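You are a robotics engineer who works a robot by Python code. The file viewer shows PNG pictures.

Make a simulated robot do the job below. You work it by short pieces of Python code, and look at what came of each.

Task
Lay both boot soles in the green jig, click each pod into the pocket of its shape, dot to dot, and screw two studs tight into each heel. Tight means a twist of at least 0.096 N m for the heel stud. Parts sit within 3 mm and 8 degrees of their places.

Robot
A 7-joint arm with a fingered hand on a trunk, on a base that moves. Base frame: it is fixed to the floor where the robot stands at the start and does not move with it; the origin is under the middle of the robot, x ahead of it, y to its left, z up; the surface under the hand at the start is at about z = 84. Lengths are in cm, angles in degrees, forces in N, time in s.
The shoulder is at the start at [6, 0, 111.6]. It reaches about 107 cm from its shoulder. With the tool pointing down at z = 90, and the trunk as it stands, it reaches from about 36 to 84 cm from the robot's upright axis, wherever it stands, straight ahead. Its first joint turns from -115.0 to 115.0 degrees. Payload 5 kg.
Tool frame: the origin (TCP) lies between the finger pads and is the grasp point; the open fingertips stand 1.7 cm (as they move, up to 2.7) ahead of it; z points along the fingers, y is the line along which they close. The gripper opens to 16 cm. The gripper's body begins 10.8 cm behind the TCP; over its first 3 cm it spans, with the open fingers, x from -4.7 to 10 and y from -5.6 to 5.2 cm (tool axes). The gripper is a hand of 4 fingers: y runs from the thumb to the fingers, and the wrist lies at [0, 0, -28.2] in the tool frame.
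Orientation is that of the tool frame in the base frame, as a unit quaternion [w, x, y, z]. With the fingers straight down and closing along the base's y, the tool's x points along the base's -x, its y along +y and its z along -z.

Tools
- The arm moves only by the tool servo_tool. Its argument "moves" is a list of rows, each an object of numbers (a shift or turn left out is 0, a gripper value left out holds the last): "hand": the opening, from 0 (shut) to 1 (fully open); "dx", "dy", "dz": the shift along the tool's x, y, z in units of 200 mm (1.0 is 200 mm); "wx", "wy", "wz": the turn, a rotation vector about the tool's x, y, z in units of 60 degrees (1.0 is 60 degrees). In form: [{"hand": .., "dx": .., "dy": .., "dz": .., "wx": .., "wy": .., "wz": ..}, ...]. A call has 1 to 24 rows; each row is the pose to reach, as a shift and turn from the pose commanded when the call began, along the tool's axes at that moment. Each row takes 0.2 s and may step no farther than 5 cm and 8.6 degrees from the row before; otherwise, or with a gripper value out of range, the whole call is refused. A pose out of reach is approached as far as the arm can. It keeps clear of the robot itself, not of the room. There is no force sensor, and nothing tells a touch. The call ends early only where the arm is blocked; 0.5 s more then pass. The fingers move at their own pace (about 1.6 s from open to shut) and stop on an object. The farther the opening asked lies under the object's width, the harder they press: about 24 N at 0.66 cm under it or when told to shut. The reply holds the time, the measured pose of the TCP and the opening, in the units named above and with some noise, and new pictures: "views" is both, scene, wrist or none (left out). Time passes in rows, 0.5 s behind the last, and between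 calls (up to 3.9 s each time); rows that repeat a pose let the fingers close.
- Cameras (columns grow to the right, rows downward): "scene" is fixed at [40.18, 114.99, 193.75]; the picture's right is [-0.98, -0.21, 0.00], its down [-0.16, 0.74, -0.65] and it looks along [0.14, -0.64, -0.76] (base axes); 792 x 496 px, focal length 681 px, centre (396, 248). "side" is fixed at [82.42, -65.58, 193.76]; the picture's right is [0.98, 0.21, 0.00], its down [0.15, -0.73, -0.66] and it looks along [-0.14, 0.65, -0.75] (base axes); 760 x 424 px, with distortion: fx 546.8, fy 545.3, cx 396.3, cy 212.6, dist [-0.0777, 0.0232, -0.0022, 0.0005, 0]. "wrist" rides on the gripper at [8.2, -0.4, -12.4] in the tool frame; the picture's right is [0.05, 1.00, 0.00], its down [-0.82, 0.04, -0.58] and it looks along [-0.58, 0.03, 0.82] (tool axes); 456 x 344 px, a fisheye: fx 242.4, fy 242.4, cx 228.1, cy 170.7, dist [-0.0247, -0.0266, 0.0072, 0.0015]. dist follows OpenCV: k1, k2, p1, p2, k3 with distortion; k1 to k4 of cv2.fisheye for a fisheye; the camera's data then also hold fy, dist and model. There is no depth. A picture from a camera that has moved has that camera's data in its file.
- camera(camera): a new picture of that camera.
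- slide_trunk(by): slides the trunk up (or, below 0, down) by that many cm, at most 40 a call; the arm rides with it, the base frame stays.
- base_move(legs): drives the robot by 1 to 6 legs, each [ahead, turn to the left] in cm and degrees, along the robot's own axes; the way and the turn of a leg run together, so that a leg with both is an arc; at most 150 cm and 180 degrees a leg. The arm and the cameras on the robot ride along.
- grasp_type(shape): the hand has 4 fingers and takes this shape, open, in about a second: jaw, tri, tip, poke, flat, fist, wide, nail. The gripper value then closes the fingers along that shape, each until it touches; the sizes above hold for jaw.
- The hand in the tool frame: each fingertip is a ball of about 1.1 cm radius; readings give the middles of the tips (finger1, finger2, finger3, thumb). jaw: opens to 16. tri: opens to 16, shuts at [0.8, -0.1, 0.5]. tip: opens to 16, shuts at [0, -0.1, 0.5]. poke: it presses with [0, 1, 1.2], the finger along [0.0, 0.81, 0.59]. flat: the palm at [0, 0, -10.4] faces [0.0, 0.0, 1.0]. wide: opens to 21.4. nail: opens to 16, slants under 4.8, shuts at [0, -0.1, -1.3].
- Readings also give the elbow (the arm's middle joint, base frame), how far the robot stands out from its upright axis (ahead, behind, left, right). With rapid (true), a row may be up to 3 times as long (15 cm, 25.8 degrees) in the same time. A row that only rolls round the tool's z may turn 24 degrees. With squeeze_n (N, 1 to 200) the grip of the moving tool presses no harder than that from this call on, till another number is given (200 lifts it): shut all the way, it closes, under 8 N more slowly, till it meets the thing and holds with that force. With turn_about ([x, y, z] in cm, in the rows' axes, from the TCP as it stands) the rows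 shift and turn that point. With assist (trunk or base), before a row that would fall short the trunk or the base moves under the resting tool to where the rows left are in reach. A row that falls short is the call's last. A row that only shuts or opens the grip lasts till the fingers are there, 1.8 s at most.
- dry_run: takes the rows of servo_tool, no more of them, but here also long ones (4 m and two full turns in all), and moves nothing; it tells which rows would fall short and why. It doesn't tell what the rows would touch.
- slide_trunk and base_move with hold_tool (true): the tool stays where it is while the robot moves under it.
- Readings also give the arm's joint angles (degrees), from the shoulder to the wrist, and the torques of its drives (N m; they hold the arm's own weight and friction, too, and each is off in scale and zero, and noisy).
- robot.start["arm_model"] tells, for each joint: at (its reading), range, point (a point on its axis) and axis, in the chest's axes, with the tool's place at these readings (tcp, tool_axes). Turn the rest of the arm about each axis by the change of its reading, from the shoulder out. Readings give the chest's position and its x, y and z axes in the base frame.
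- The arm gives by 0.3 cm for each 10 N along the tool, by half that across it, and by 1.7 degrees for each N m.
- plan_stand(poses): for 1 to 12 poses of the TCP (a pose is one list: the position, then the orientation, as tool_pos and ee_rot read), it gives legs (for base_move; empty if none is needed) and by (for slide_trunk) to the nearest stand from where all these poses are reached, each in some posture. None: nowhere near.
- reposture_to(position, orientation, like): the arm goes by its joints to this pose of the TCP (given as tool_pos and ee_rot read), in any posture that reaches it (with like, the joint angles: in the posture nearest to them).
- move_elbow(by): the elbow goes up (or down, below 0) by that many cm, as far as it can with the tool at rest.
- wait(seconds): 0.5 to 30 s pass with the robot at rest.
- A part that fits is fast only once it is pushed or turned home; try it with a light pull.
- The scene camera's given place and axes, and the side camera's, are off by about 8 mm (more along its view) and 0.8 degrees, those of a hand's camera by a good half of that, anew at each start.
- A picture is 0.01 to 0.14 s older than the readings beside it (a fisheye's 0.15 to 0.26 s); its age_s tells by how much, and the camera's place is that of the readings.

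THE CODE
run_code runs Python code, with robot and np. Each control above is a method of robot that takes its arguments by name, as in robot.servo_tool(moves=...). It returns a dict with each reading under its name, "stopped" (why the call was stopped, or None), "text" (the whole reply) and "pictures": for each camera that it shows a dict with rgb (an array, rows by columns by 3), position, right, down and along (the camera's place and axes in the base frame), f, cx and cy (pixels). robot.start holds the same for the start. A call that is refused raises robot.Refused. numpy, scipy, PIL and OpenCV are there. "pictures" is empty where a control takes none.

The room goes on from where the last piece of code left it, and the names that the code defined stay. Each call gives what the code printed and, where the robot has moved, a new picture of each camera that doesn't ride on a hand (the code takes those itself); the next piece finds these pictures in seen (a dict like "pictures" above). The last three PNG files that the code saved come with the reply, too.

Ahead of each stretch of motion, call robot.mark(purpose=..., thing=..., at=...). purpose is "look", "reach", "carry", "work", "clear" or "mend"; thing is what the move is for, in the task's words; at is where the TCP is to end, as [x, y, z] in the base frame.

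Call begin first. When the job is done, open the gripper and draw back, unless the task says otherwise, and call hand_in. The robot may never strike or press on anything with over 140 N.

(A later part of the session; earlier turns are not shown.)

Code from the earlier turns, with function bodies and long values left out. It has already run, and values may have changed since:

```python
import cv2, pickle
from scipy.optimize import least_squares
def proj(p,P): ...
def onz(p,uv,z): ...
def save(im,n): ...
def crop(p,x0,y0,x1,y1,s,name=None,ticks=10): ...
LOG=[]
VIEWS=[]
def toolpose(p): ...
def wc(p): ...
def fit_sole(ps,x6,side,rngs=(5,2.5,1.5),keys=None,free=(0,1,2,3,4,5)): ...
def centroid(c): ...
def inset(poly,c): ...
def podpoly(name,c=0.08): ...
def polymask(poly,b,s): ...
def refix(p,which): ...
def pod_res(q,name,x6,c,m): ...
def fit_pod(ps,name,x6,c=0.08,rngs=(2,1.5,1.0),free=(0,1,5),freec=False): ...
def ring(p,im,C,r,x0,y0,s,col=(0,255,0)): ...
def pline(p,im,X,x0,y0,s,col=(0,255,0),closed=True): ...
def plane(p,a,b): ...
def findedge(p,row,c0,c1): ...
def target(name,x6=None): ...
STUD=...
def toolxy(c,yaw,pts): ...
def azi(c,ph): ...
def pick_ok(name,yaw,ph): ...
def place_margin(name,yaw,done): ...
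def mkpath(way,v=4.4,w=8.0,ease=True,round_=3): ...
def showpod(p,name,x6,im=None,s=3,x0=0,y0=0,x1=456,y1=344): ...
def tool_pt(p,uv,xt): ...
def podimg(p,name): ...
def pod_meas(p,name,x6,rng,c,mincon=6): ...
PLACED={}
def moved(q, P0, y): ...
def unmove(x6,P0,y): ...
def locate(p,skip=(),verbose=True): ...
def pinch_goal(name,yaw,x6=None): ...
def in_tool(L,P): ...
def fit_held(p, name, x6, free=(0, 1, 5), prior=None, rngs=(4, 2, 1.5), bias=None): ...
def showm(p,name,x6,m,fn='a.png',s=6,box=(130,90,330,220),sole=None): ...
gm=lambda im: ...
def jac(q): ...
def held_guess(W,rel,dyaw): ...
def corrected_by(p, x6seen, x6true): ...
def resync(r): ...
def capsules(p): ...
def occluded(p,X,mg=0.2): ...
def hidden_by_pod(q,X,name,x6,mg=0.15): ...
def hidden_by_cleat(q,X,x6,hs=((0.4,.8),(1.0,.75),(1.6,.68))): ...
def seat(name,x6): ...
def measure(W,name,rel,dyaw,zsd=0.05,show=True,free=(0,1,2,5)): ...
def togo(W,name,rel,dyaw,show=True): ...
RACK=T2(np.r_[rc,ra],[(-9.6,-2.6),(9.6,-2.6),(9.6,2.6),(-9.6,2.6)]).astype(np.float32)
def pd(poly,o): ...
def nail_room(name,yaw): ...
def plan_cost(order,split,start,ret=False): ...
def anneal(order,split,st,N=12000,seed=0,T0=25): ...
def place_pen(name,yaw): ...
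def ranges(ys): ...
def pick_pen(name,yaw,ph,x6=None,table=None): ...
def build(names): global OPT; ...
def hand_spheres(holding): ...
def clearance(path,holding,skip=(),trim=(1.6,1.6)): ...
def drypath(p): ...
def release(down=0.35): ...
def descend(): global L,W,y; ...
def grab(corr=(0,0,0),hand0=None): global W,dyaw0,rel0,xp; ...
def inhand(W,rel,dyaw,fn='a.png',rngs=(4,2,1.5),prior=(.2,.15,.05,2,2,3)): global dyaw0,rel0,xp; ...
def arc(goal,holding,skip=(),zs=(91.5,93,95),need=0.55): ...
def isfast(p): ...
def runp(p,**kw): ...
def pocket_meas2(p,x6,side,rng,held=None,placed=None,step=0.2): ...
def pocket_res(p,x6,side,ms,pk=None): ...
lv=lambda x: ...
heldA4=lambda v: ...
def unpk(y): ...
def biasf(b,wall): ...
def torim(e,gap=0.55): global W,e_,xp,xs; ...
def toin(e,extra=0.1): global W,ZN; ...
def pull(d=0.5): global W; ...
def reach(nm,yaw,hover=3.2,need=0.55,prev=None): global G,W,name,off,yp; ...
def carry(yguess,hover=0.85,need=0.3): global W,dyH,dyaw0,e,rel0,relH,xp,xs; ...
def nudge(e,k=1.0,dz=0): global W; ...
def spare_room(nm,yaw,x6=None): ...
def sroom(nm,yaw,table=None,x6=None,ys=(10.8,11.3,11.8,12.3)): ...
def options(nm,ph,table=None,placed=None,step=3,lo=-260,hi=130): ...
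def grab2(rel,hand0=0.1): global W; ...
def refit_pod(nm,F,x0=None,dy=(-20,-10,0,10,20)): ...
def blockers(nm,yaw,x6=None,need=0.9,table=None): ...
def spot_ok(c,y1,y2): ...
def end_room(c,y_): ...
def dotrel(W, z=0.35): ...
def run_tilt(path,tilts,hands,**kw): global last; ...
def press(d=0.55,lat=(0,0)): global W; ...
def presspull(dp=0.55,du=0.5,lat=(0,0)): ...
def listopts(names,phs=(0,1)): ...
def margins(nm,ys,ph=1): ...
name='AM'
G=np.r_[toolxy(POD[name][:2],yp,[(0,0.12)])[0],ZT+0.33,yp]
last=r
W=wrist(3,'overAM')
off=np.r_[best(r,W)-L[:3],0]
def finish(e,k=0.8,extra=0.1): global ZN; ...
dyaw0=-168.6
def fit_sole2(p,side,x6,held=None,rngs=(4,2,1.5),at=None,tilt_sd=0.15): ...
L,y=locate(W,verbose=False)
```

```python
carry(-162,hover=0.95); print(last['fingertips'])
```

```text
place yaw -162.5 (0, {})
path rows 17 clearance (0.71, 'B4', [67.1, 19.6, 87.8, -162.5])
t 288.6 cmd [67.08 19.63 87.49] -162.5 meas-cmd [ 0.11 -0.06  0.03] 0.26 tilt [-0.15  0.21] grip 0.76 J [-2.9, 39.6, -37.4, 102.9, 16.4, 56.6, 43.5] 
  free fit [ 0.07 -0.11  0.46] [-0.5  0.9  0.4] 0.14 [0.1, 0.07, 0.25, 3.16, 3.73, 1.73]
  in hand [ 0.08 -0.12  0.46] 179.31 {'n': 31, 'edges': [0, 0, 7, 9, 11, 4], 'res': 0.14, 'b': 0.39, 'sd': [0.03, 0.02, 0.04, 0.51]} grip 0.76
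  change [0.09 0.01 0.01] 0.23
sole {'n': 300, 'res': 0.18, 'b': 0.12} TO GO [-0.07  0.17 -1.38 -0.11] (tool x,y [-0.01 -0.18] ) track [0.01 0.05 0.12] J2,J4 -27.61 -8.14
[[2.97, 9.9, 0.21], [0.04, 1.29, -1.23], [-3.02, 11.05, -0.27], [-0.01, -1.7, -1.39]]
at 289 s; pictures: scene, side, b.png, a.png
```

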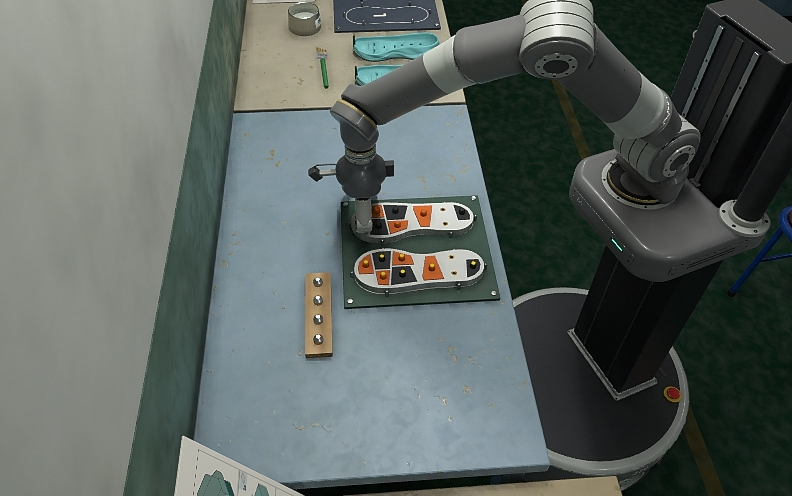

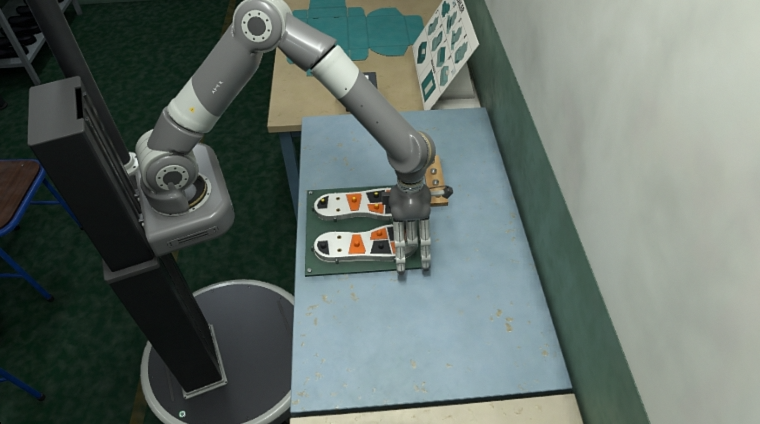

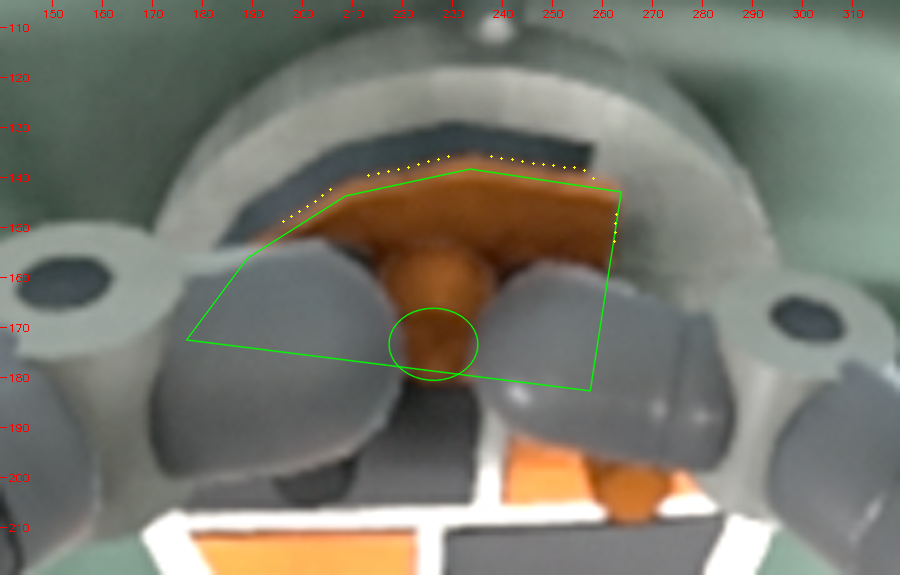

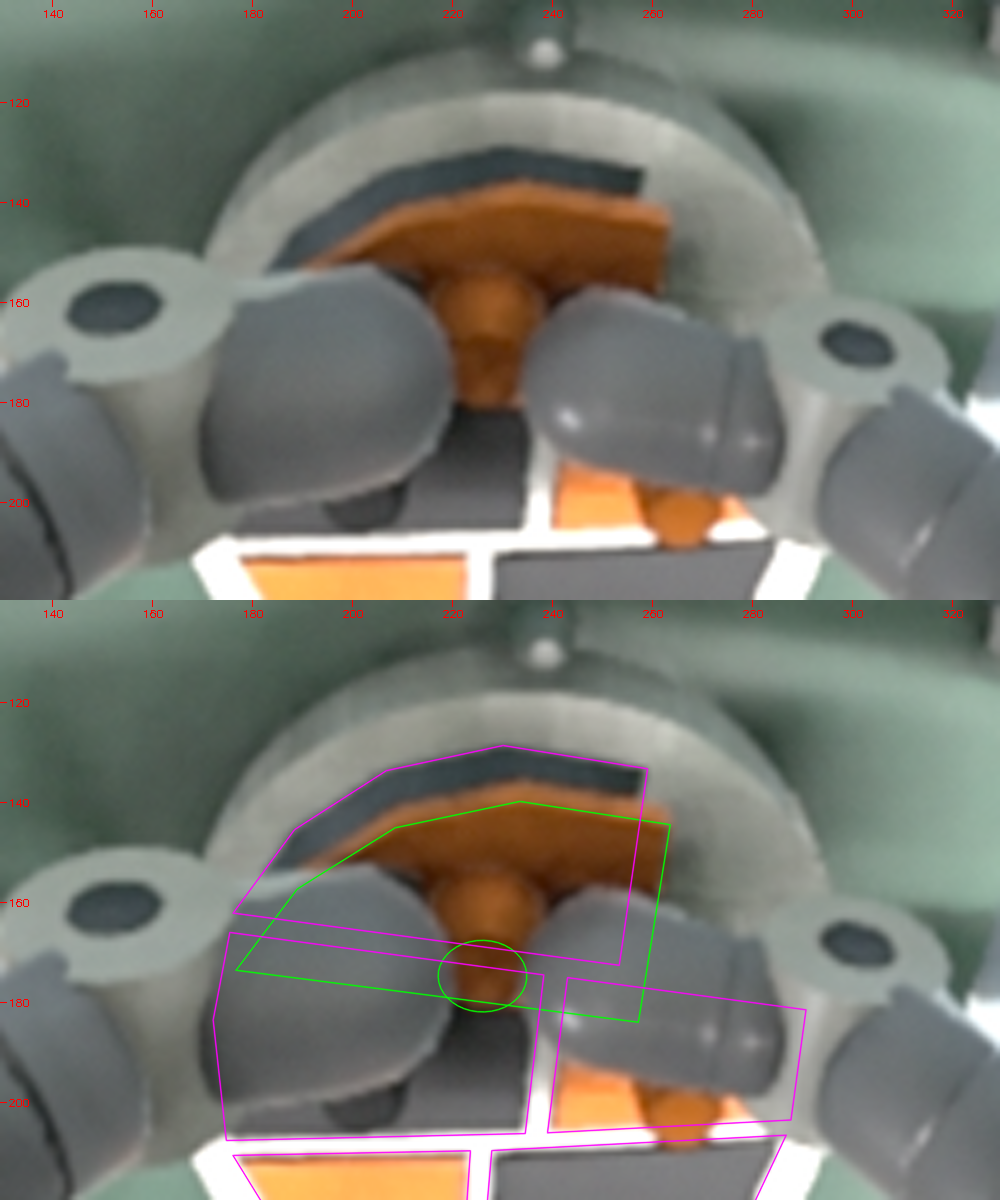

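```python
rel0=np.array([0.02,-0.12,0.50]); e,xp,xs=togo(W,name,rel0,dyaw0,show=False); e[:2]*=0.8; e,xp,xs=torim(e,gap=0.72)
```

```text
sole {'n': 300, 'res': 0.18, 'b': 0.12} TO GO [-0.09  0.16 -1.33 -0.11] (tool x,y [-0.04 -0.18] ) track [0.01 0.05 0.12] J2,J4 -27.61 -8.14
t 289.3 cmd [67.   19.76 86.88] -162.7 meas-cmd [0.12 0.07 0.17] -0.21 tilt [-0.02  0.11] grip 0.76 J [-2.9, 40.2, -37.2, 102.9, 17.2, 55.9, 44.0] 
sole {'n': 294, 'res': 0.2, 'b': 0.15} TO GO [ 0.01 -0.06 -0.55  0.4 ] (tool x,y [-0.01  0.06] ) track [0.07 0.08 0.2 ] J2,J4 -27.07 -8.34
at 289 s; pictures: scene, side, a.png
```

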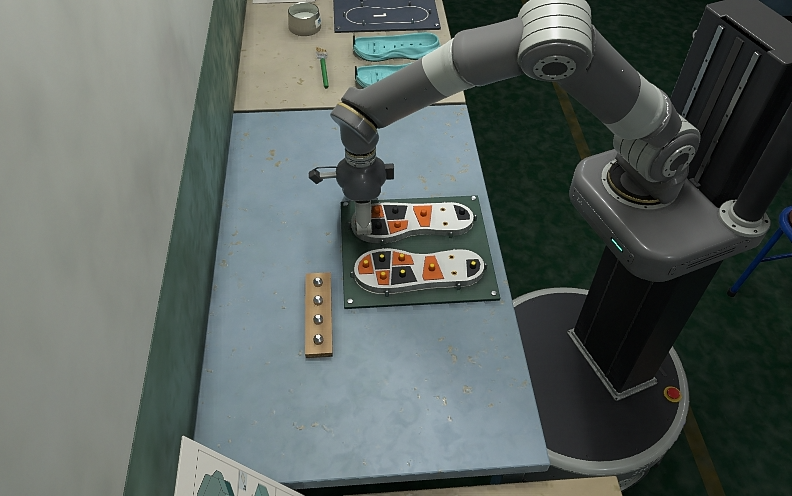

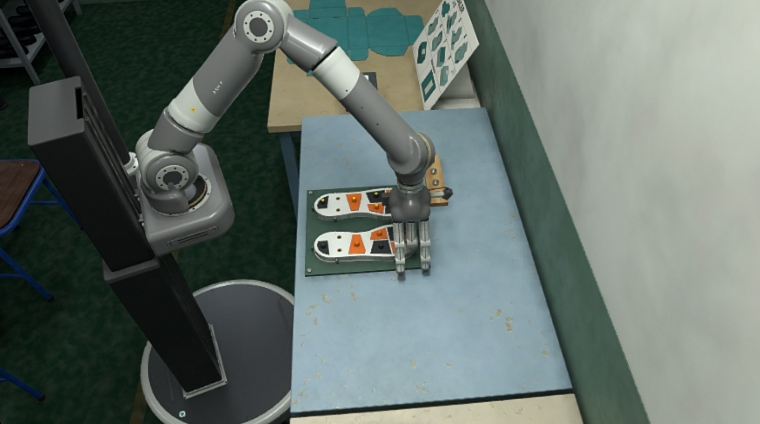

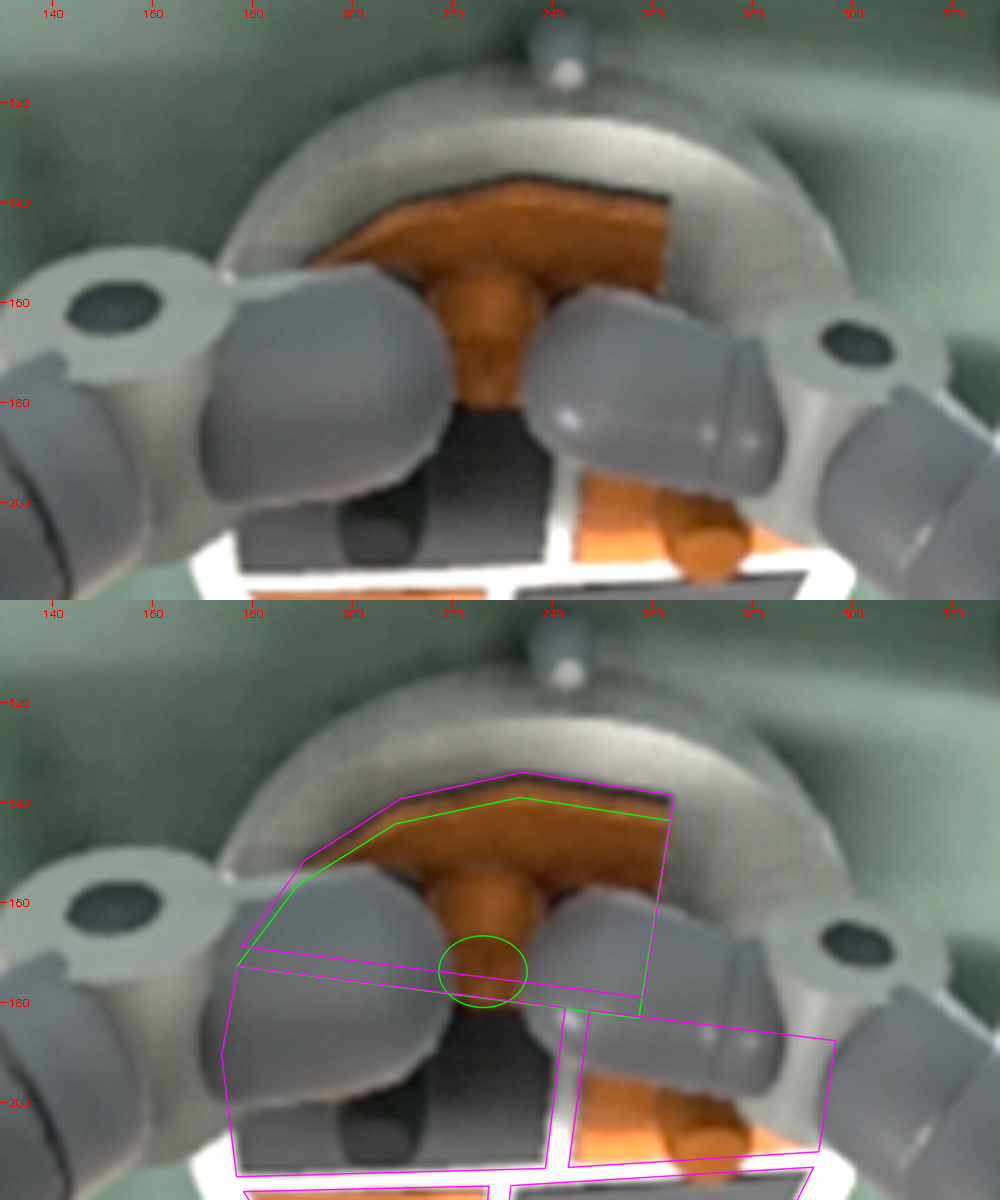

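```python
e=finish(e,k=0.3)
```

```text
t 290.1 cmd [67.01 19.74 86.23] -162.4 meas-cmd [0.06 0.01 0.28] 0.09 tilt [-0.04  0.23] grip 0.89 J [-2.6, 40.6, -36.8, 103.0, 17.6, 55.2, 43.5] 
sole {'n': 294, 'res': 0.19, 'b': 0.15} TO GO [-0.03  0.   -0.08 -0.17] (tool x,y [-0.03 -0.01] ) track [0.08 0.09 0.33] J2,J4 -23.89 -7.11
t 290.7 cmd [66.99 19.75 85.78] -162.4 meas-cmd [ 0.24 -0.03  0.78] 0.09 tilt [0.08 0.24] grip 0.98 J [-2.5, 40.7, -36.6, 103.1, 17.9, 54.8, 43.5] 
sole {'n': 315, 'res': 0.19, 'b': 0.15} TO GO [-0.02 -0.04  0.08 -0.12] (tool x,y [-0.03  0.03] ) track [0.14 0.04 0.73] J2,J4 -19.0 -3.94
t 291.8 cmd [66.99 19.75 86.91] -162.4 meas-cmd [-0.03 -0.05  0.12] -0.02 tilt [-0.17  0.32] grip 0.71 J [-2.8, 40.1, -37.0, 103.2, 17.2, 55.6, 43.6] 
sole {'n': 307, 'res': 0.18, 'b': 0.15} TO GO [-0.    0.02 -0.25  0.1 ] (tool x,y [ 0.   -0.02] ) track [-0.08  0.01  0.08] J2,J4 -27.41 -8.37
sole at pocket moved by [-0.08 -0.02  0.23]
at 292 s; pictures: scene, side, a.png
```

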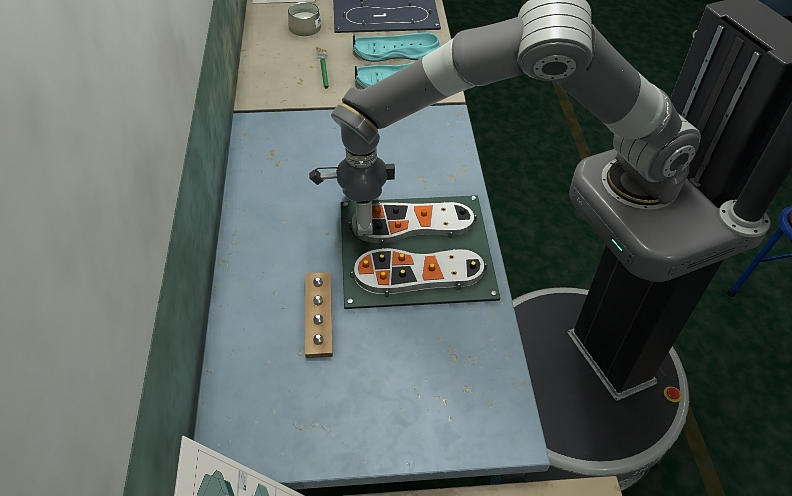

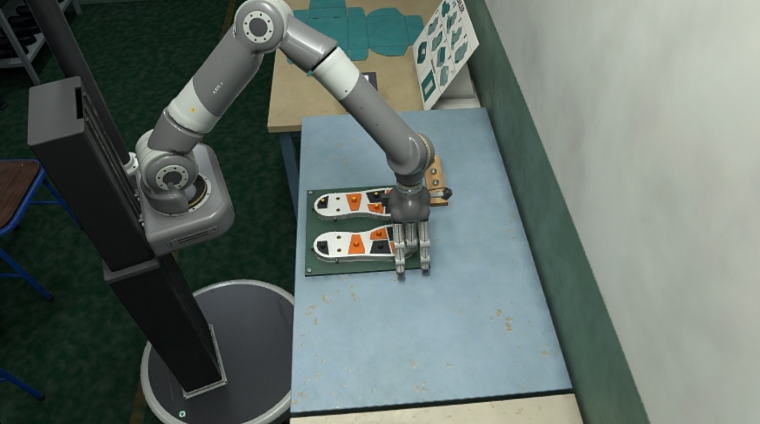

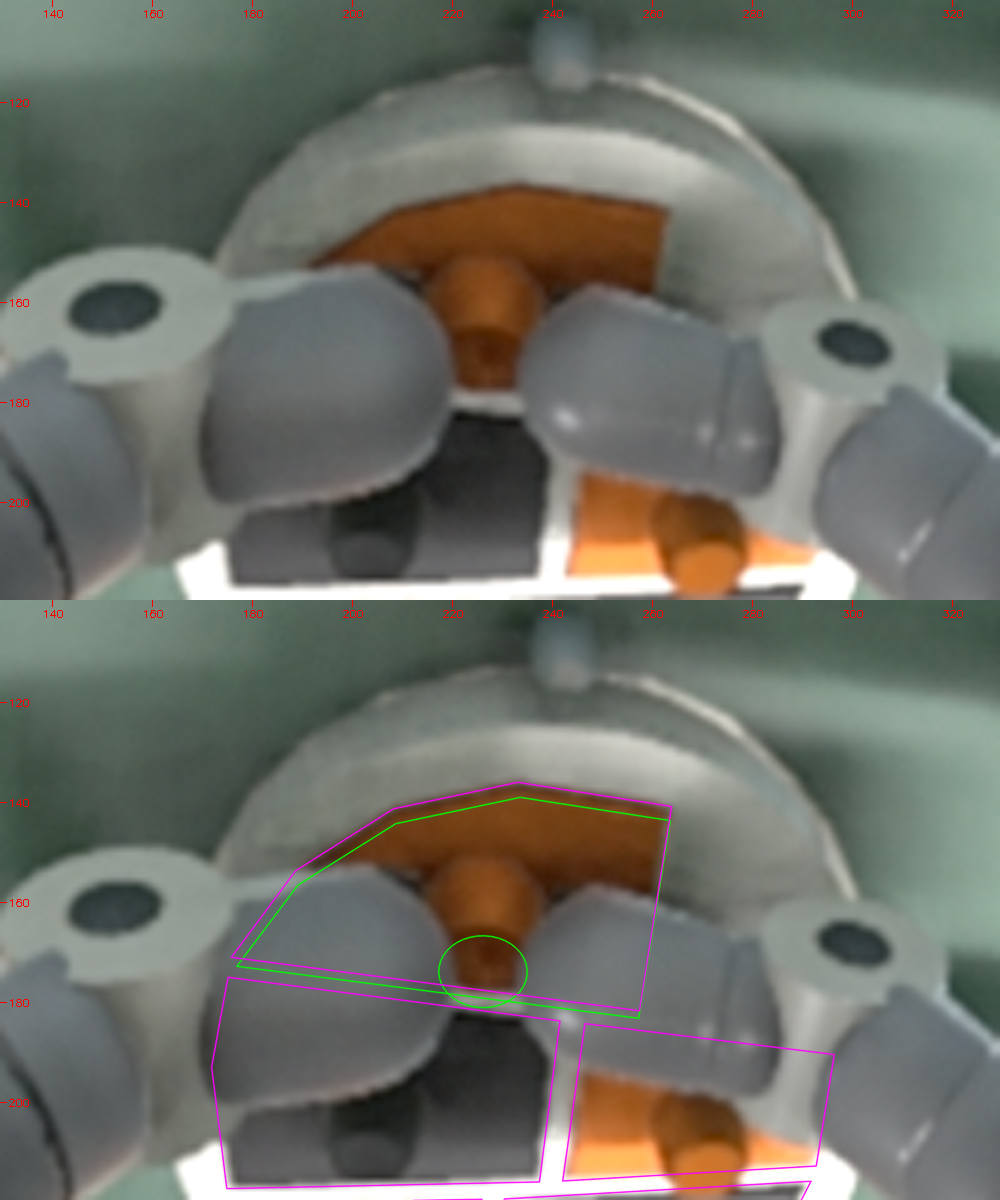

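```python
PLACED[name]=True
print(STUD,RACK)
tiles=[]; info=[]
for i,p in enumerate(VIEWS):
    q=wc(p); uv=proj(q,STUD); d=np.linalg.norm(STUD-q['position'],axis=1)
    for k in range(4):
        if d[k]<21 and 25<uv[k,0]<430 and 25<uv[k,1]<318 and np.hypot(*(uv[k]-[228,171]))<215 and not occluded(p,STUD[k:k+1],0.5)[0]:
            v=(STUD[k]-q['position'])/d[k]; info.append((i,p['tag'],k,round(d[k],1),round(np.degrees(np.arccos(-v[2]))),uv[k].round()))
print(len(info))
seen_=set(); sel=[]
for o in info:
    key=(o[1][-2:],o[2],round(o[4]/6))
    if key in seen_: continue
    seen_.add(key); sel.append(o)
for o in sel: print(o)
for o in sel[:24]:
    u,v=o[5].astype(int); im=VIEWS[o[0]]['rgb'].clip(0,255).astype(np.uint8); t=cv2.resize(im[v-22:v+22,u-22:u+22],None,fx=5,fy=5,interpolation=cv2.INTER_CUBIC); cv2.putText(t,f'{o[1]} {o[2]} {o[4]}',(2,14),0,0.45,(255,0,0),1); tiles.append(t)
while len(tiles)%6: tiles.append(np.zeros_like(tiles[0]))
save(np.vstack([np.hstack(tiles[i:i+6]) for i in range(0,len(tiles),6)]),'a.png')
```

```text
[[72.04 36.53 86.62]
 [70.75 40.8  86.59]
 [69.43 45.14 86.6 ]
 [68.11 49.47 86.63]] [[75.36 34.56]
 [69.78 52.93]
 [64.8  51.41]
 [70.39 33.04]]
15
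(10, 'overB', 0, np.float64(20.9), 32, array([86., 27.]))
(68, 'overB4', 3, np.float64(15.2), 32, array([367.,  39.]))
(69, 'atB4', 3, np.float64(13.0), 41, array([405.,  51.]))
(70, 'liftB4', 3, np.float64(14.9), 33, array([372.,  41.]))
(105, 'overA1', 2, np.float64(17.5), 42, array([51., 83.]))
(105, 'overA1', 3, np.float64(18.3), 45, array([ 69., 141.]))
(106, 'atA1', 3, np.float64(16.2), 52, array([ 48., 161.]))
(121, 'overAH', 2, np.float64(17.3), 41, array([56., 84.]))
(121, 'overAH', 3, np.float64(14.9), 29, array([112.,  79.]))
(122, 'atAH', 2, np.float64(15.3), 50, array([ 28., 105.]))
(122, 'atAH', 3, np.float64(12.4), 37, array([ 86., 100.]))
at 292 s; pictures: a.png
```

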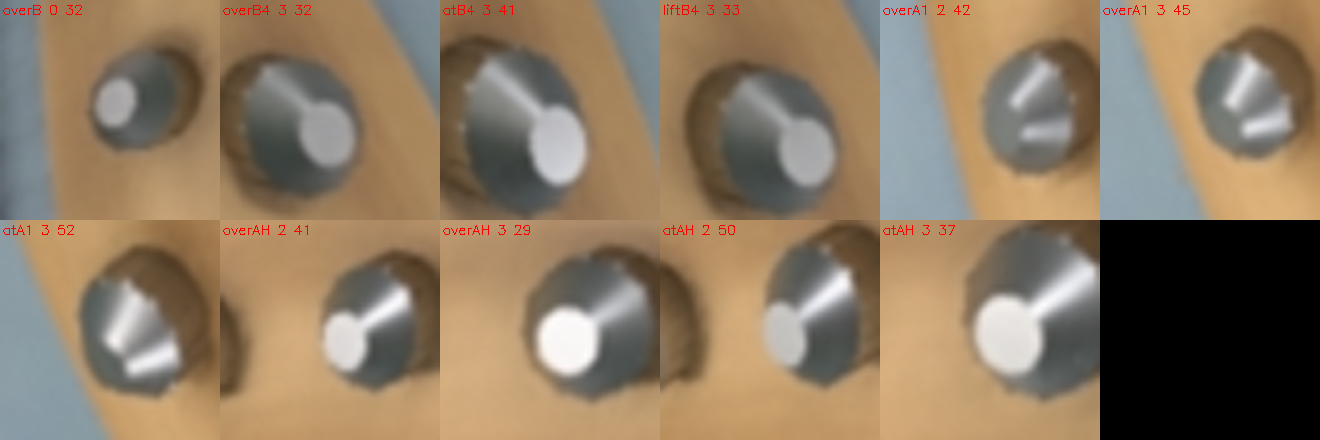

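```python
def rimg(i,k,R=30,s=8):
    p=VIEWS[i]; uv=proj(wc(p),STUD[k:k+1]-[0,0,0.4])[0].round().astype(int); x0,y0=max(uv[0]-R,0),max(uv[1]-R,0); x0=min(x0,456-2*R)
    return crop(p['rgb'],x0,y0,x0+2*R,y0+2*R,s,ticks=10),x0,y0
ims=[rimg(i,k)[0] for i,k in ((122,3),(69,3),(106,3),(121,3),(122,2),(105,3))]
save(np.vstack([np.hstack(ims[:3]),np.hstack(ims[3:])]),'a.png')
```

```text
at 292 s; pictures: a.png
```

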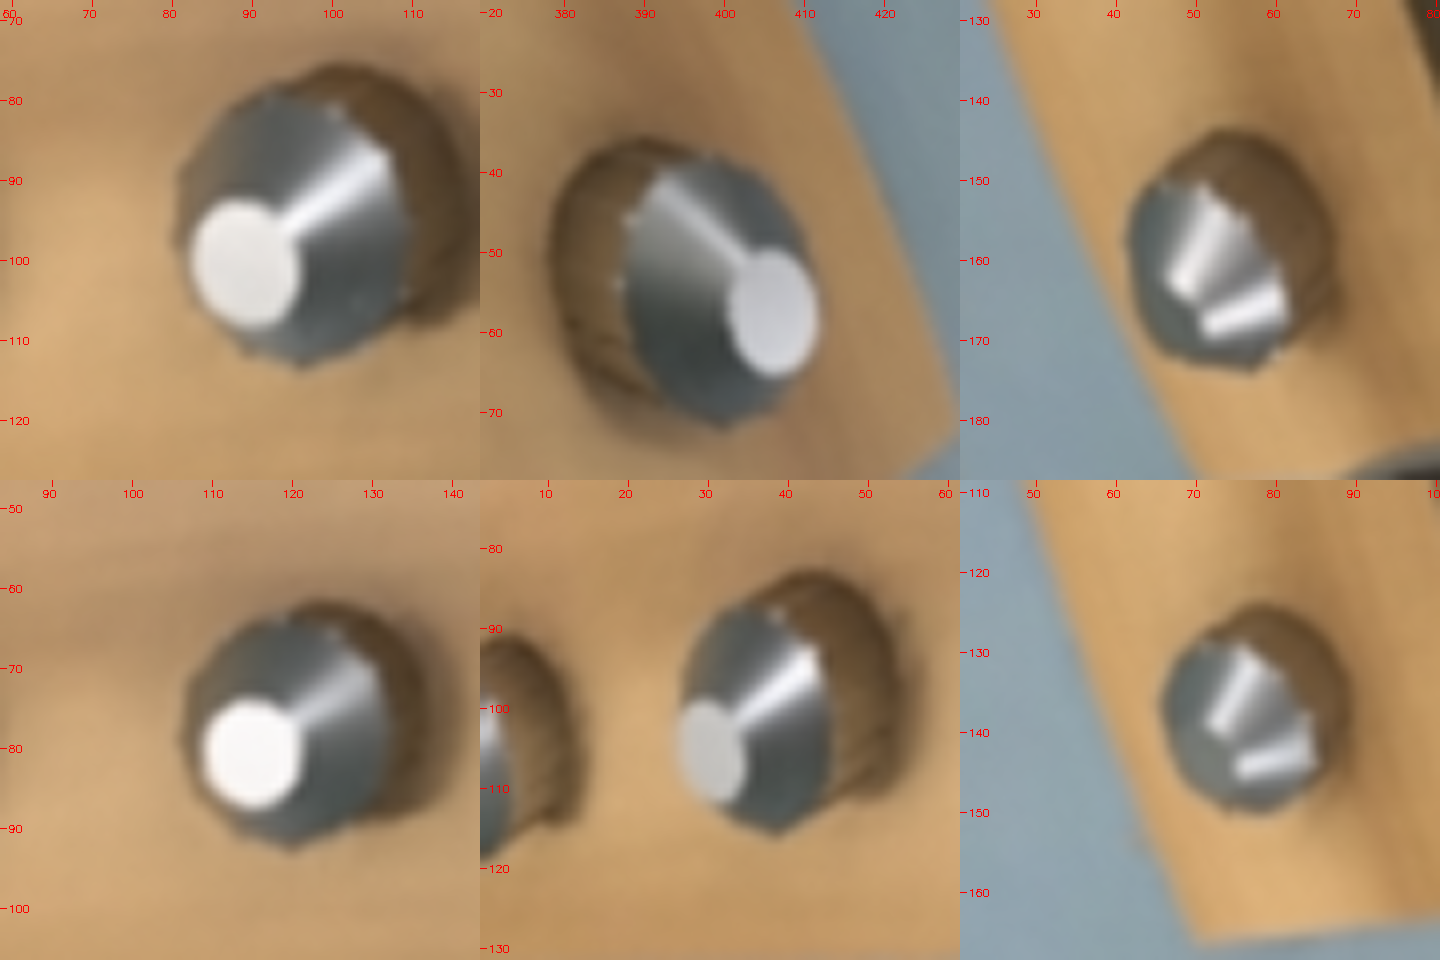

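```python
obs={(122,3):((172,80,100,80),[(191,255),(245,200),(300,272),(255,329)],[(174,215),(278,93),(410,235),(303,369),(388,155),(403,295),(215,325)],[(345,62),(420,90),(470,170)]),
(69,3):((565,380,92,30),[(727,305),(770,248),(818,315),(778,376)],[(620,285),(695,157),(808,250),(725,432),(665,175),(650,380)],[(548,255),(640,137),(575,170),(600,372)]),
(106,3):((1033,30,100,140),[],[(1126,240),(1185,183),(1288,320),(1245,373),(1160,340)],[(1232,128),(1337,245),(1305,165)]),
(121,3):((132,100,588,60),[(203,750),(252,697),(303,752),(253,808)],[(181,735),(285,616),(390,735),(291,852)],[(325,600),(432,705),(400,635),(395,805)]),
(122,2):((627,20,628,90),[(678,745),(702,697),(746,760),(722,803)],[(682,690),(752,602),(833,740),(777,838)],[(815,568),(900,700),(875,615),(870,797)])}
keys=list(obs); vi=sorted({k[0] for k in keys})
def rs(x):
    rt,R,zt,zc,zb=x[:5]; out=[]
    for k in keys:
        (X0,u0,Y0,v0),*sets=obs[k]; q=wc(VIEWS[k[0]]); c=x[5:7] if k[1]==3 else x[7:9]; d=x[9+3*vi.index(k[0]):12+3*vi.index(k[0])]
        for S_,r_,z_ in zip(sets,(rt,R,R),(zt,zc,zb)):
            for X,Y in S_:
                P=onz(q,(u0+(X-X0)/8,v0+(Y-Y0)/8),z_-d[2])+d; out.append((np.linalg.norm(P[:2]-c)-r_)/0.025)
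    return np.r_[out,x[9:]/0.12]
s=least_squares(rs,np.r_[.38,.85,87,86.2,85.35,STUD[3,:2],STUD[2,:2],np.zeros(3*len(vi))]); sd=np.sqrt(np.diag(np.linalg.inv(s.jac.T@s.jac)))
print(s.x.round(2),sd[:9].round(2),np.abs(s.fun).mean()); print('cone h',s.x[2]-s.x[3],'collar h',s.x[3]-s.x[4])
```

```text
[ 0.42  0.92 86.77 86.23 85.38 68.09 49.76 69.43 45.5  -0.07 -0.03  0.08  0.06  0.02 -0.16 -0.05 -0.04 -0.02  0.05  0.05  0.1 ] [0.01 0.01 0.09 0.1  0.1  0.07 0.06 0.07 0.07] 0.7893726120350919
cone h 0.5381751966942971 collar h 0.8546075687307564
at 292 s; pictures: none, as the robot has not moved
```

```python
T={p['tag']:p for p in VIEWS}; print([ (i,p['tag']) for i,p in enumerate(VIEWS) if p['tag'].startswith('over')])
ims=[crop(T[t]['rgb'],170,140,290,205,9,ticks=10) for t in ('overAT','overBT')]
save(np.vstack(ims),'a.png')
ims=[crop(T[t]['rgb'],170,140,290,205,9,ticks=10) for t in ('liftA2','pullAH')]
save(np.vstack(ims),'b.png')
print(T['overAT']['read']['fingertips'],T['overBT']['read']['fingertips'])
```

```text
[(1, 'overA'), (10, 'overB'), (16, 'overA3'), (28, 'overnail'), (29, 'overnail2'), (39, 'overB2'), (48, 'overB1'), (57, 'overA3'), (68, 'overB4'), (76, 'overB3'), (85, 'overAT'), (93, 'overA2'), (97, 'overA2b'), (105, 'overA1'), (113, 'overAM'), (121, 'overAH'), (129, 'overBM'), (138, 'overBH'), (146, 'overBT')]
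[[2.97, 12.36, -1.54], [-0.03, 2.06, -1.14], [-2.97, 12.38, -1.47], [-0.07, -2.25, -1.49]] [[2.98, 12.42, -1.43], [-0.03, 2.03, -1.15], [-2.99, 12.2, -1.31], [-0.07, -2.26, -1.38]]
at 292 s; pictures: a.png, b.png
```

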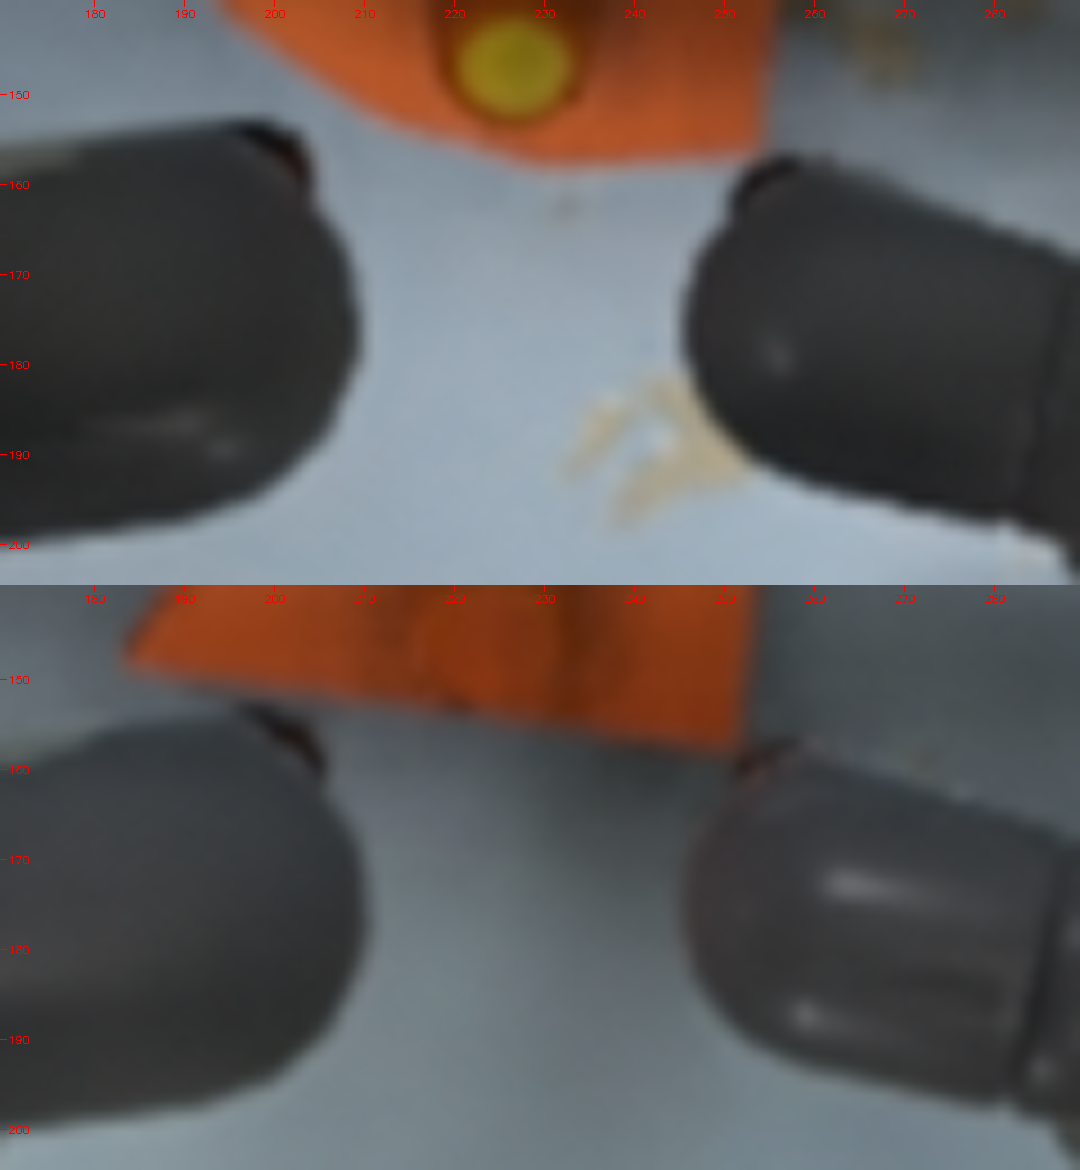

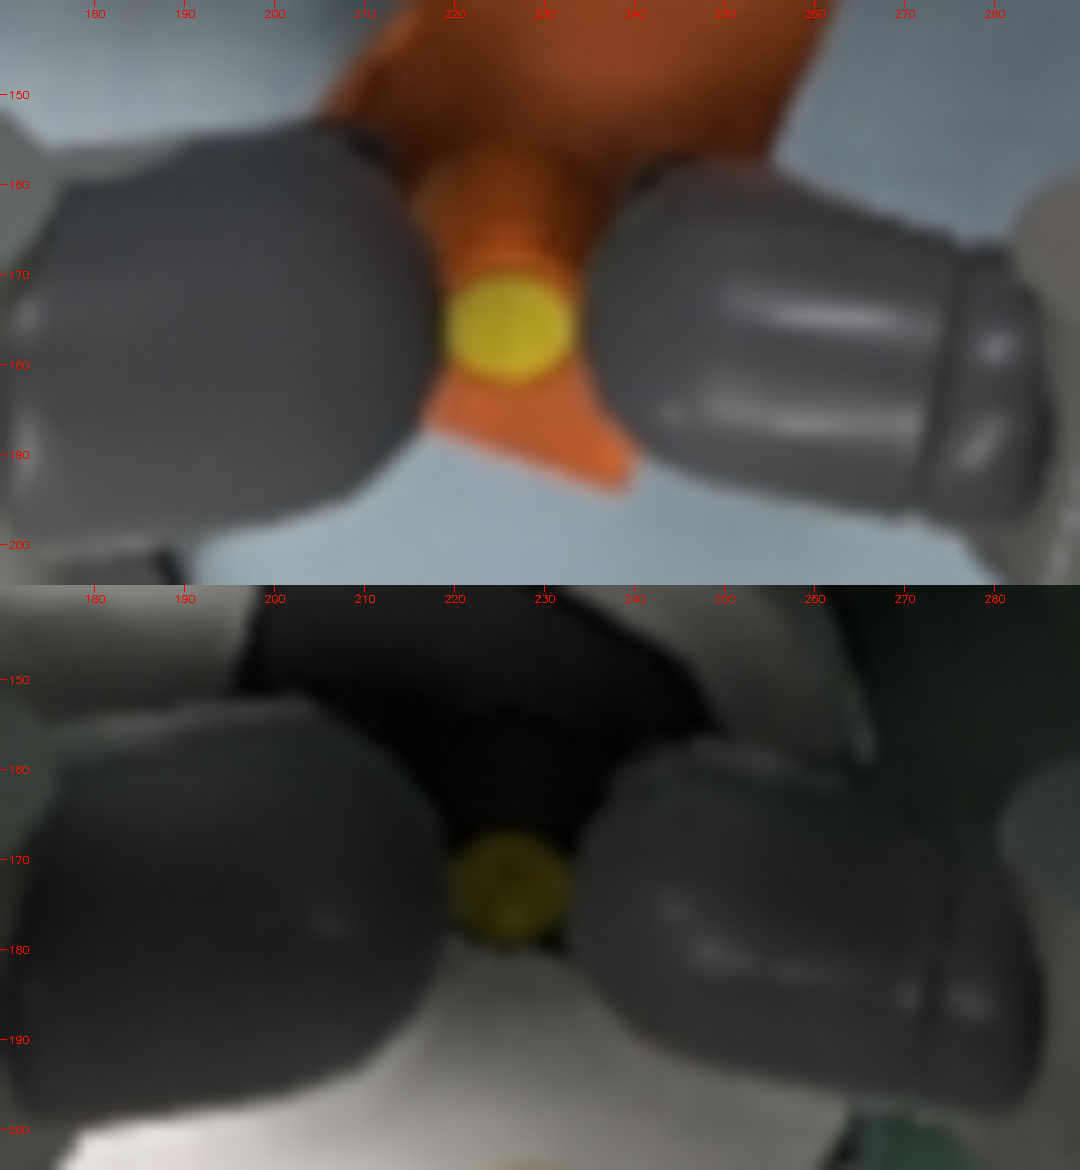

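```python
for i in range(15,36):
    p=VIEWS[i]; rd=p['read']; print(i,p['tag'],p['cmd'].round(2),'z',round(toolpose(p)[0][2],2),rd['tool_pos'][2],'grip',rd['grip_width'],rd['shape'],rd['fingertips'][1],rd['fingertips'][3],rd['fingertips'][0],'J2',rd['joint torques'][1])
ims=[]
for i in (17,18,19,20,21,23,24,25,26,27):
    t=crop(gm(VIEWS[i]['rgb']),175,120,280,200,4,ticks=20); cv2.putText(t,VIEWS[i]['tag'],(100,310),0,0.7,(255,0,0),2); ims.append(t)
save(np.vstack([np.hstack(ims[:3]),np.hstack(ims[3:6]),np.hstack(ims[6:9])]),'a.png')
```

```text
15 tipopen [62. 13. 96. 17.] z 96.07 95.86 grip 9.46 jaw [-0.04, 5.85, 0.64] [0.0, -5.93, 0.37] [3.02, 5.77, 0.67] J2 -17.28
16 overA3 [97.51  3.14 89.02 30.  ] z 88.95 88.93 grip 3.0 tip [0.01, 2.28, 0.62] [0.06, -2.9, 0.43] [3.01, 12.41, -1.42] J2 -39.64
17 atA3 [97.51  3.3  86.11 30.  ] z 86.16 86.18 grip 2.63 tip [0.01, 2.28, 0.62] [-0.03, -2.66, 0.35] [3.03, 12.54, -1.46] J2 -39.96
18 gripA3 [97.51  3.3  85.98 30.  ] z 86.2 86.22 grip 1.09 tip [-0.03, 1.74, 0.69] [-0.02, -2.03, 0.49] [3.03, 12.54, -1.46] J2 -36.66
19 grip2A3 [97.51  3.3  85.98 30.  ] z 86.2 86.22 grip 1.09 tip [-0.03, 1.74, 0.69] [-0.02, -2.03, 0.49] [3.03, 12.54, -1.46] J2 -36.66
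20 grip3A3 [97.51  3.3  86.42 30.  ] z 86.58 86.47 grip 1.14 tip [-0.03, 1.74, 0.69] [0.04, -1.78, 0.41] [3.0, 10.36, 0.04] J2 -39.39
21 grip4 [97.51  3.3  86.42 30.  ] z 86.58 86.47 grip 1.14 tip [-0.03, 1.74, 0.69] [0.04, -1.78, 0.41] [3.0, 10.36, 0.04] J2 -39.39
22 reopenA3 [97.51  3.3  86.2  30.  ] z 86.28 86.17 grip 2.36 tip [0.06, 2.2, 0.51] [-0.04, -2.41, 0.42] [3.07, 12.48, -1.47] J2 -39.62
23 grip5A3 [97.55  3.26 86.38 30.  ] z 86.48 86.59 grip 0.77 tip [0.08, 1.23, 0.43] [0.06, -1.58, 0.42] [3.01, 11.44, -0.61] J2 -38.81
24 liftA3 [97.35  3.26 87.88 30.  ] z 87.92 87.91 grip 0.65 tip [0.05, 1.43, 0.63] [-0.04, -1.54, 0.39] [3.01, 12.43, -1.4] J2 -40.22
25 at2A3 [97.36  3.18 86.28 30.  ] z 86.23 86.15 grip 2.07 tip [0.02, 2.08, 0.6] [0.01, -2.32, 0.44] [2.95, 12.46, -1.47] J2 -40.35
26 grip6A3 [97.36  3.18 86.34 30.  ] z 86.36 86.31 grip 0.89 tip [0.01, 1.32, 0.6] [-0.02, -1.72, 0.41] [2.95, 11.05, -0.36] J2 -39.77
27 hovA3 [59.54 33.27 89.47  9.45] z 89.45 89.54 grip 0.0 tip [0.06, 0.7, 0.55] [0.03, -1.06, 0.38] [3.03, 9.43, 0.42] J2 -19.49
28 overnail [ 78.99 -10.93  88.37  24.  ] z 88.32 88.25 grip 2.33 nail [-0.01, 1.89, -1.31] [-0.01, -2.66, -1.5] [2.97, 12.22, -1.16] J2 -32.71
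29 overnail2 [ 78.99 -10.93  88.37  24.  ] z 88.32 88.25 grip 2.33 nail [-0.01, 1.89, -1.31] [-0.01, -2.66, -1.5] [2.97, 12.22, -1.16] J2 -32.71
30 atnail [ 79.   -10.77  84.14  24.  ] z 84.24 84.34 grip 2.33 nail [0.05, 2.17, -1.19] [-0.02, -2.45, -1.38] [2.97, 12.22, -1.16] J2 -29.2
31 gripnail [ 79.   -10.77  84.14  24.  ] z 84.28 84.46 grip 1.05 nail [-0.03, 1.52, -1.19] [0.05, -1.77, -1.45] [3.01, 12.49, -1.5] J2 -29.06
32 liftnail [ 79.   -10.77  84.94  24.  ] z 84.92 84.9 grip 0.79 nail [0.02, 1.33, -1.24] [0.05, -1.77, -1.45] [3.05, 10.53, -0.11] J2 -32.7
33 liftnail2 [ 79.   -10.77  86.44  24.  ] z 86.55 86.47 grip 0.74 nail [0.02, 1.33, -1.24] [0.05, -1.77, -1.45] [3.02, 10.09, 0.25] J2 -32.49
34 hovA4 [60.82 29.03 87.39 13.82] z 87.34 87.32 grip 0.74 nail [0.02, 1.33, -1.24] [0.05, -1.77, -1.45] [3.02, 10.09, 0.25] J2 -20.3
35 rimA4 [60.78 28.97 86.97 13.67] z 87.0 87.13 grip 0.74 nail [0.02, 1.33, -1.24] [0.05, -1.77, -1.45] [3.02, 10.09, 0.25] J2 -20.5
at 292 s; pictures: a.png
```

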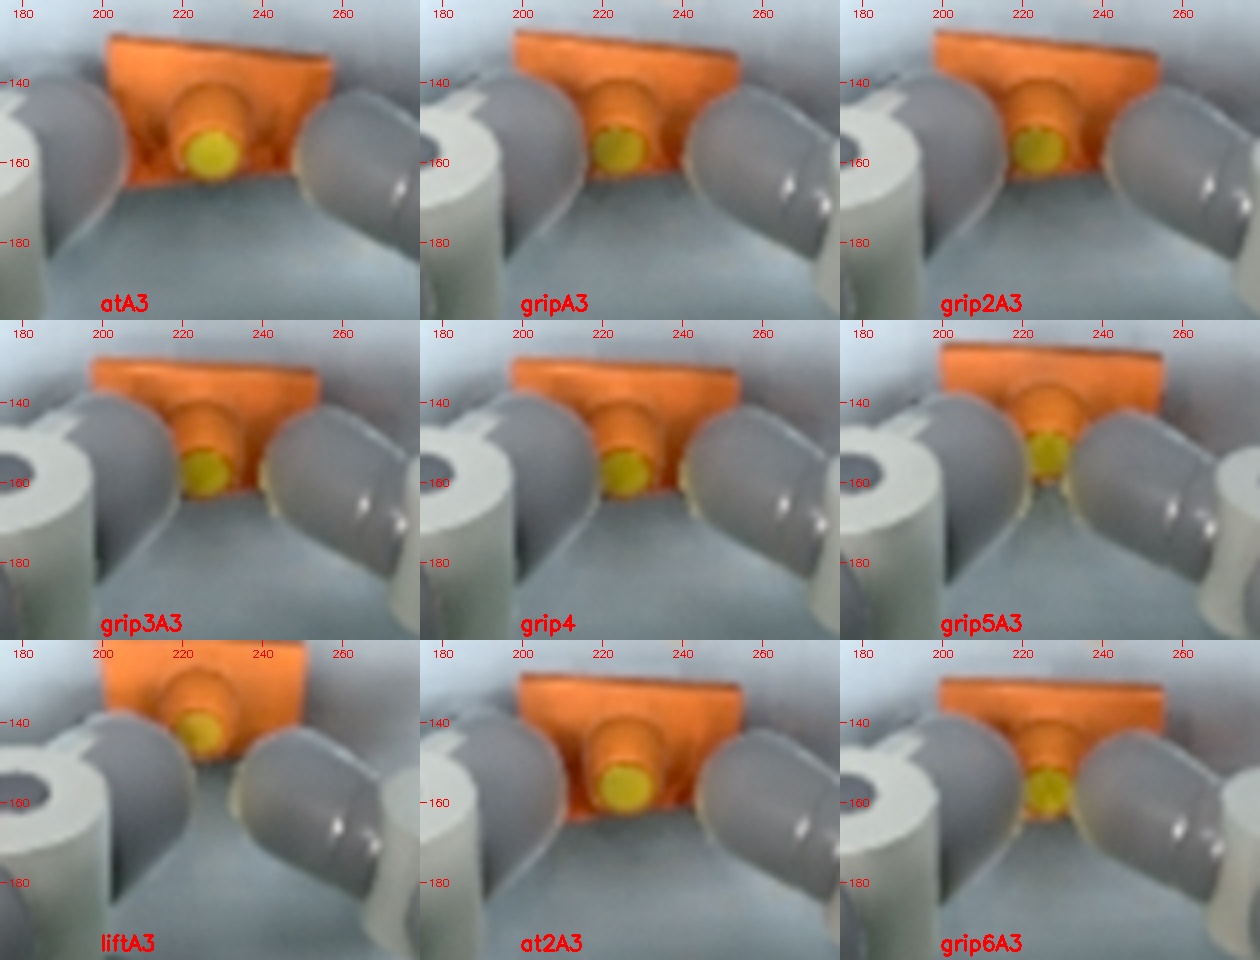

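```python
import linecache,re
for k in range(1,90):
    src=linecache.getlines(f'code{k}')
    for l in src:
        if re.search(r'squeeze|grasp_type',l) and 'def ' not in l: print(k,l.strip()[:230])
print()
for i,(P,yw,rd) in enumerate(LOG[:48]):
    if rd['shape'] in('tip','nail'): print(i,rd['time'],rd['shape'],rd['grip_width'],rd['fingertips'])
```

```text
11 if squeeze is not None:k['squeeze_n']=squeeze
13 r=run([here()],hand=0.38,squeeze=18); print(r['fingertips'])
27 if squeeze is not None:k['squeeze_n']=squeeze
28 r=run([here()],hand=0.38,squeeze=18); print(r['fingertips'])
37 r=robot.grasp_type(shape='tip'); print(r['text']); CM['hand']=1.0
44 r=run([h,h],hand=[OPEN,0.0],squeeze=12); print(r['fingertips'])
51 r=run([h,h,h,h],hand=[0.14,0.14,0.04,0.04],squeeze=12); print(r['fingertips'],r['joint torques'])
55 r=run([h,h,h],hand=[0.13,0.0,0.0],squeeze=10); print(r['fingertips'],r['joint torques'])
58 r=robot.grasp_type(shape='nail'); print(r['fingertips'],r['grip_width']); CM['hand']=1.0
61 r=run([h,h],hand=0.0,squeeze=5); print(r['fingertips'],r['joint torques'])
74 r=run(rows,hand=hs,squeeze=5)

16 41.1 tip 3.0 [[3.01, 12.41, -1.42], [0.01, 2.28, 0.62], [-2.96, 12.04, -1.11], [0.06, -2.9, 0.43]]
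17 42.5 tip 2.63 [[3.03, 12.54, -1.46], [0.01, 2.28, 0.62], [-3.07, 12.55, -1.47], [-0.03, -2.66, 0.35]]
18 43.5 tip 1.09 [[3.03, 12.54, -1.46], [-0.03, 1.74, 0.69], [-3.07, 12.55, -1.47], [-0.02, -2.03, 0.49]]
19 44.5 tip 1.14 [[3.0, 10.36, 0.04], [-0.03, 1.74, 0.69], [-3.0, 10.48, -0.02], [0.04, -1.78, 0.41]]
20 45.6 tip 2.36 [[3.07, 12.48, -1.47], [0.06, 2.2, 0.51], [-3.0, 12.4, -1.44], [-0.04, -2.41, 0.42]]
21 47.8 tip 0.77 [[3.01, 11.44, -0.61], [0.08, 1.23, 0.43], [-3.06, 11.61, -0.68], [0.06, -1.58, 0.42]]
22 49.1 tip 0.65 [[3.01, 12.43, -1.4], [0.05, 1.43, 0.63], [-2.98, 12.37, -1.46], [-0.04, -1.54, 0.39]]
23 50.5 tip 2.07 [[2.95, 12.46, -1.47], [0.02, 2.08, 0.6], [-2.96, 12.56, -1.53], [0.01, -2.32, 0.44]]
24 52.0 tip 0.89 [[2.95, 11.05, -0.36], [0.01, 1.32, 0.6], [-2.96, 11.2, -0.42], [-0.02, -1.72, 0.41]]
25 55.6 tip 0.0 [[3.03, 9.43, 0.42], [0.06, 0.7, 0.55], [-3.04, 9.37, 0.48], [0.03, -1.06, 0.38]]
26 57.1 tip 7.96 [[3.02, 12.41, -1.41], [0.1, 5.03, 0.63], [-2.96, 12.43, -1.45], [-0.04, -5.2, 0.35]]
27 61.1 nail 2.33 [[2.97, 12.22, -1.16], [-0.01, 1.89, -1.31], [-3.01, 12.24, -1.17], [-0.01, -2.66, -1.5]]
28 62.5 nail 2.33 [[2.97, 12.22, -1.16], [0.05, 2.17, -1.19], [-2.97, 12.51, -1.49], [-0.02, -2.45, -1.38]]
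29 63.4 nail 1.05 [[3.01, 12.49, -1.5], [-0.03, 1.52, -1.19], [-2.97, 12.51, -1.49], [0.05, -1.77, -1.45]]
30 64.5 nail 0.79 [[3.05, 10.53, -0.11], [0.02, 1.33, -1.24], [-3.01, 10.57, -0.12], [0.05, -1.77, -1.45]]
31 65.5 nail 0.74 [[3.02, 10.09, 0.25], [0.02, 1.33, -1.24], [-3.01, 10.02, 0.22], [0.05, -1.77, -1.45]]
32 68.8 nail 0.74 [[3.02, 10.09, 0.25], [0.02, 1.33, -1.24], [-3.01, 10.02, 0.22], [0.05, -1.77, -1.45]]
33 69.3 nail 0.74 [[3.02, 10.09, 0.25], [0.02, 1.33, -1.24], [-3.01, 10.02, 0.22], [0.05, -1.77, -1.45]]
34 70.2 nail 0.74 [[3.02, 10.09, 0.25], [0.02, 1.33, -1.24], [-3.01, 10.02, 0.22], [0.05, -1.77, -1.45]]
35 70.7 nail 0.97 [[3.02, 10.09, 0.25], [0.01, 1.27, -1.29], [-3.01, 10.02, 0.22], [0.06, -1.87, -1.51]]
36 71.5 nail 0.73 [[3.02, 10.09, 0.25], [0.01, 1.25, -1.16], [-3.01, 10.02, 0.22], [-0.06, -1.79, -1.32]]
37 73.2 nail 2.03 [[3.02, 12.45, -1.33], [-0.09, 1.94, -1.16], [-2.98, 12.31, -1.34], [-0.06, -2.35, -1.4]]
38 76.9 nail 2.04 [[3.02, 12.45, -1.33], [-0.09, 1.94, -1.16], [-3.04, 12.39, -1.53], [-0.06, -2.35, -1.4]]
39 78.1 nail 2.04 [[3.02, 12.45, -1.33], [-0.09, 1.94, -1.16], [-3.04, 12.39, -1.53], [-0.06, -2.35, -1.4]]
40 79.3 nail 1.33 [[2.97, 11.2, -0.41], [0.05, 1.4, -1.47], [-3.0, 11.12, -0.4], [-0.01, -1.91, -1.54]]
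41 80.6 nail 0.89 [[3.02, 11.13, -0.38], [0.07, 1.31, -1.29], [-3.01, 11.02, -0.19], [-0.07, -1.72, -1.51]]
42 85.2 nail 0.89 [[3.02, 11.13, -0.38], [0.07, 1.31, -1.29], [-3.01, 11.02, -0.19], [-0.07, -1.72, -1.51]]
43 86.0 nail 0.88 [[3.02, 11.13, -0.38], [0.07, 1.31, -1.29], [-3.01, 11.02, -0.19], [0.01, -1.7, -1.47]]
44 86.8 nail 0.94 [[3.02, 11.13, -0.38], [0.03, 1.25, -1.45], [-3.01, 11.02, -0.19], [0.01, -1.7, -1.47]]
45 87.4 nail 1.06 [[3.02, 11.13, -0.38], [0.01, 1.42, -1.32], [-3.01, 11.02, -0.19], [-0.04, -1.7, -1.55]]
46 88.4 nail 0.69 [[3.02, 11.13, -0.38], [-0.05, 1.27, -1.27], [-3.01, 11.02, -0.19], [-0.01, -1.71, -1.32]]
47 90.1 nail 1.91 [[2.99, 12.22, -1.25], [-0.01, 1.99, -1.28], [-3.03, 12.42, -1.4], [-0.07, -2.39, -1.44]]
at 292 s; pictures: none, as the robot has not moved
```

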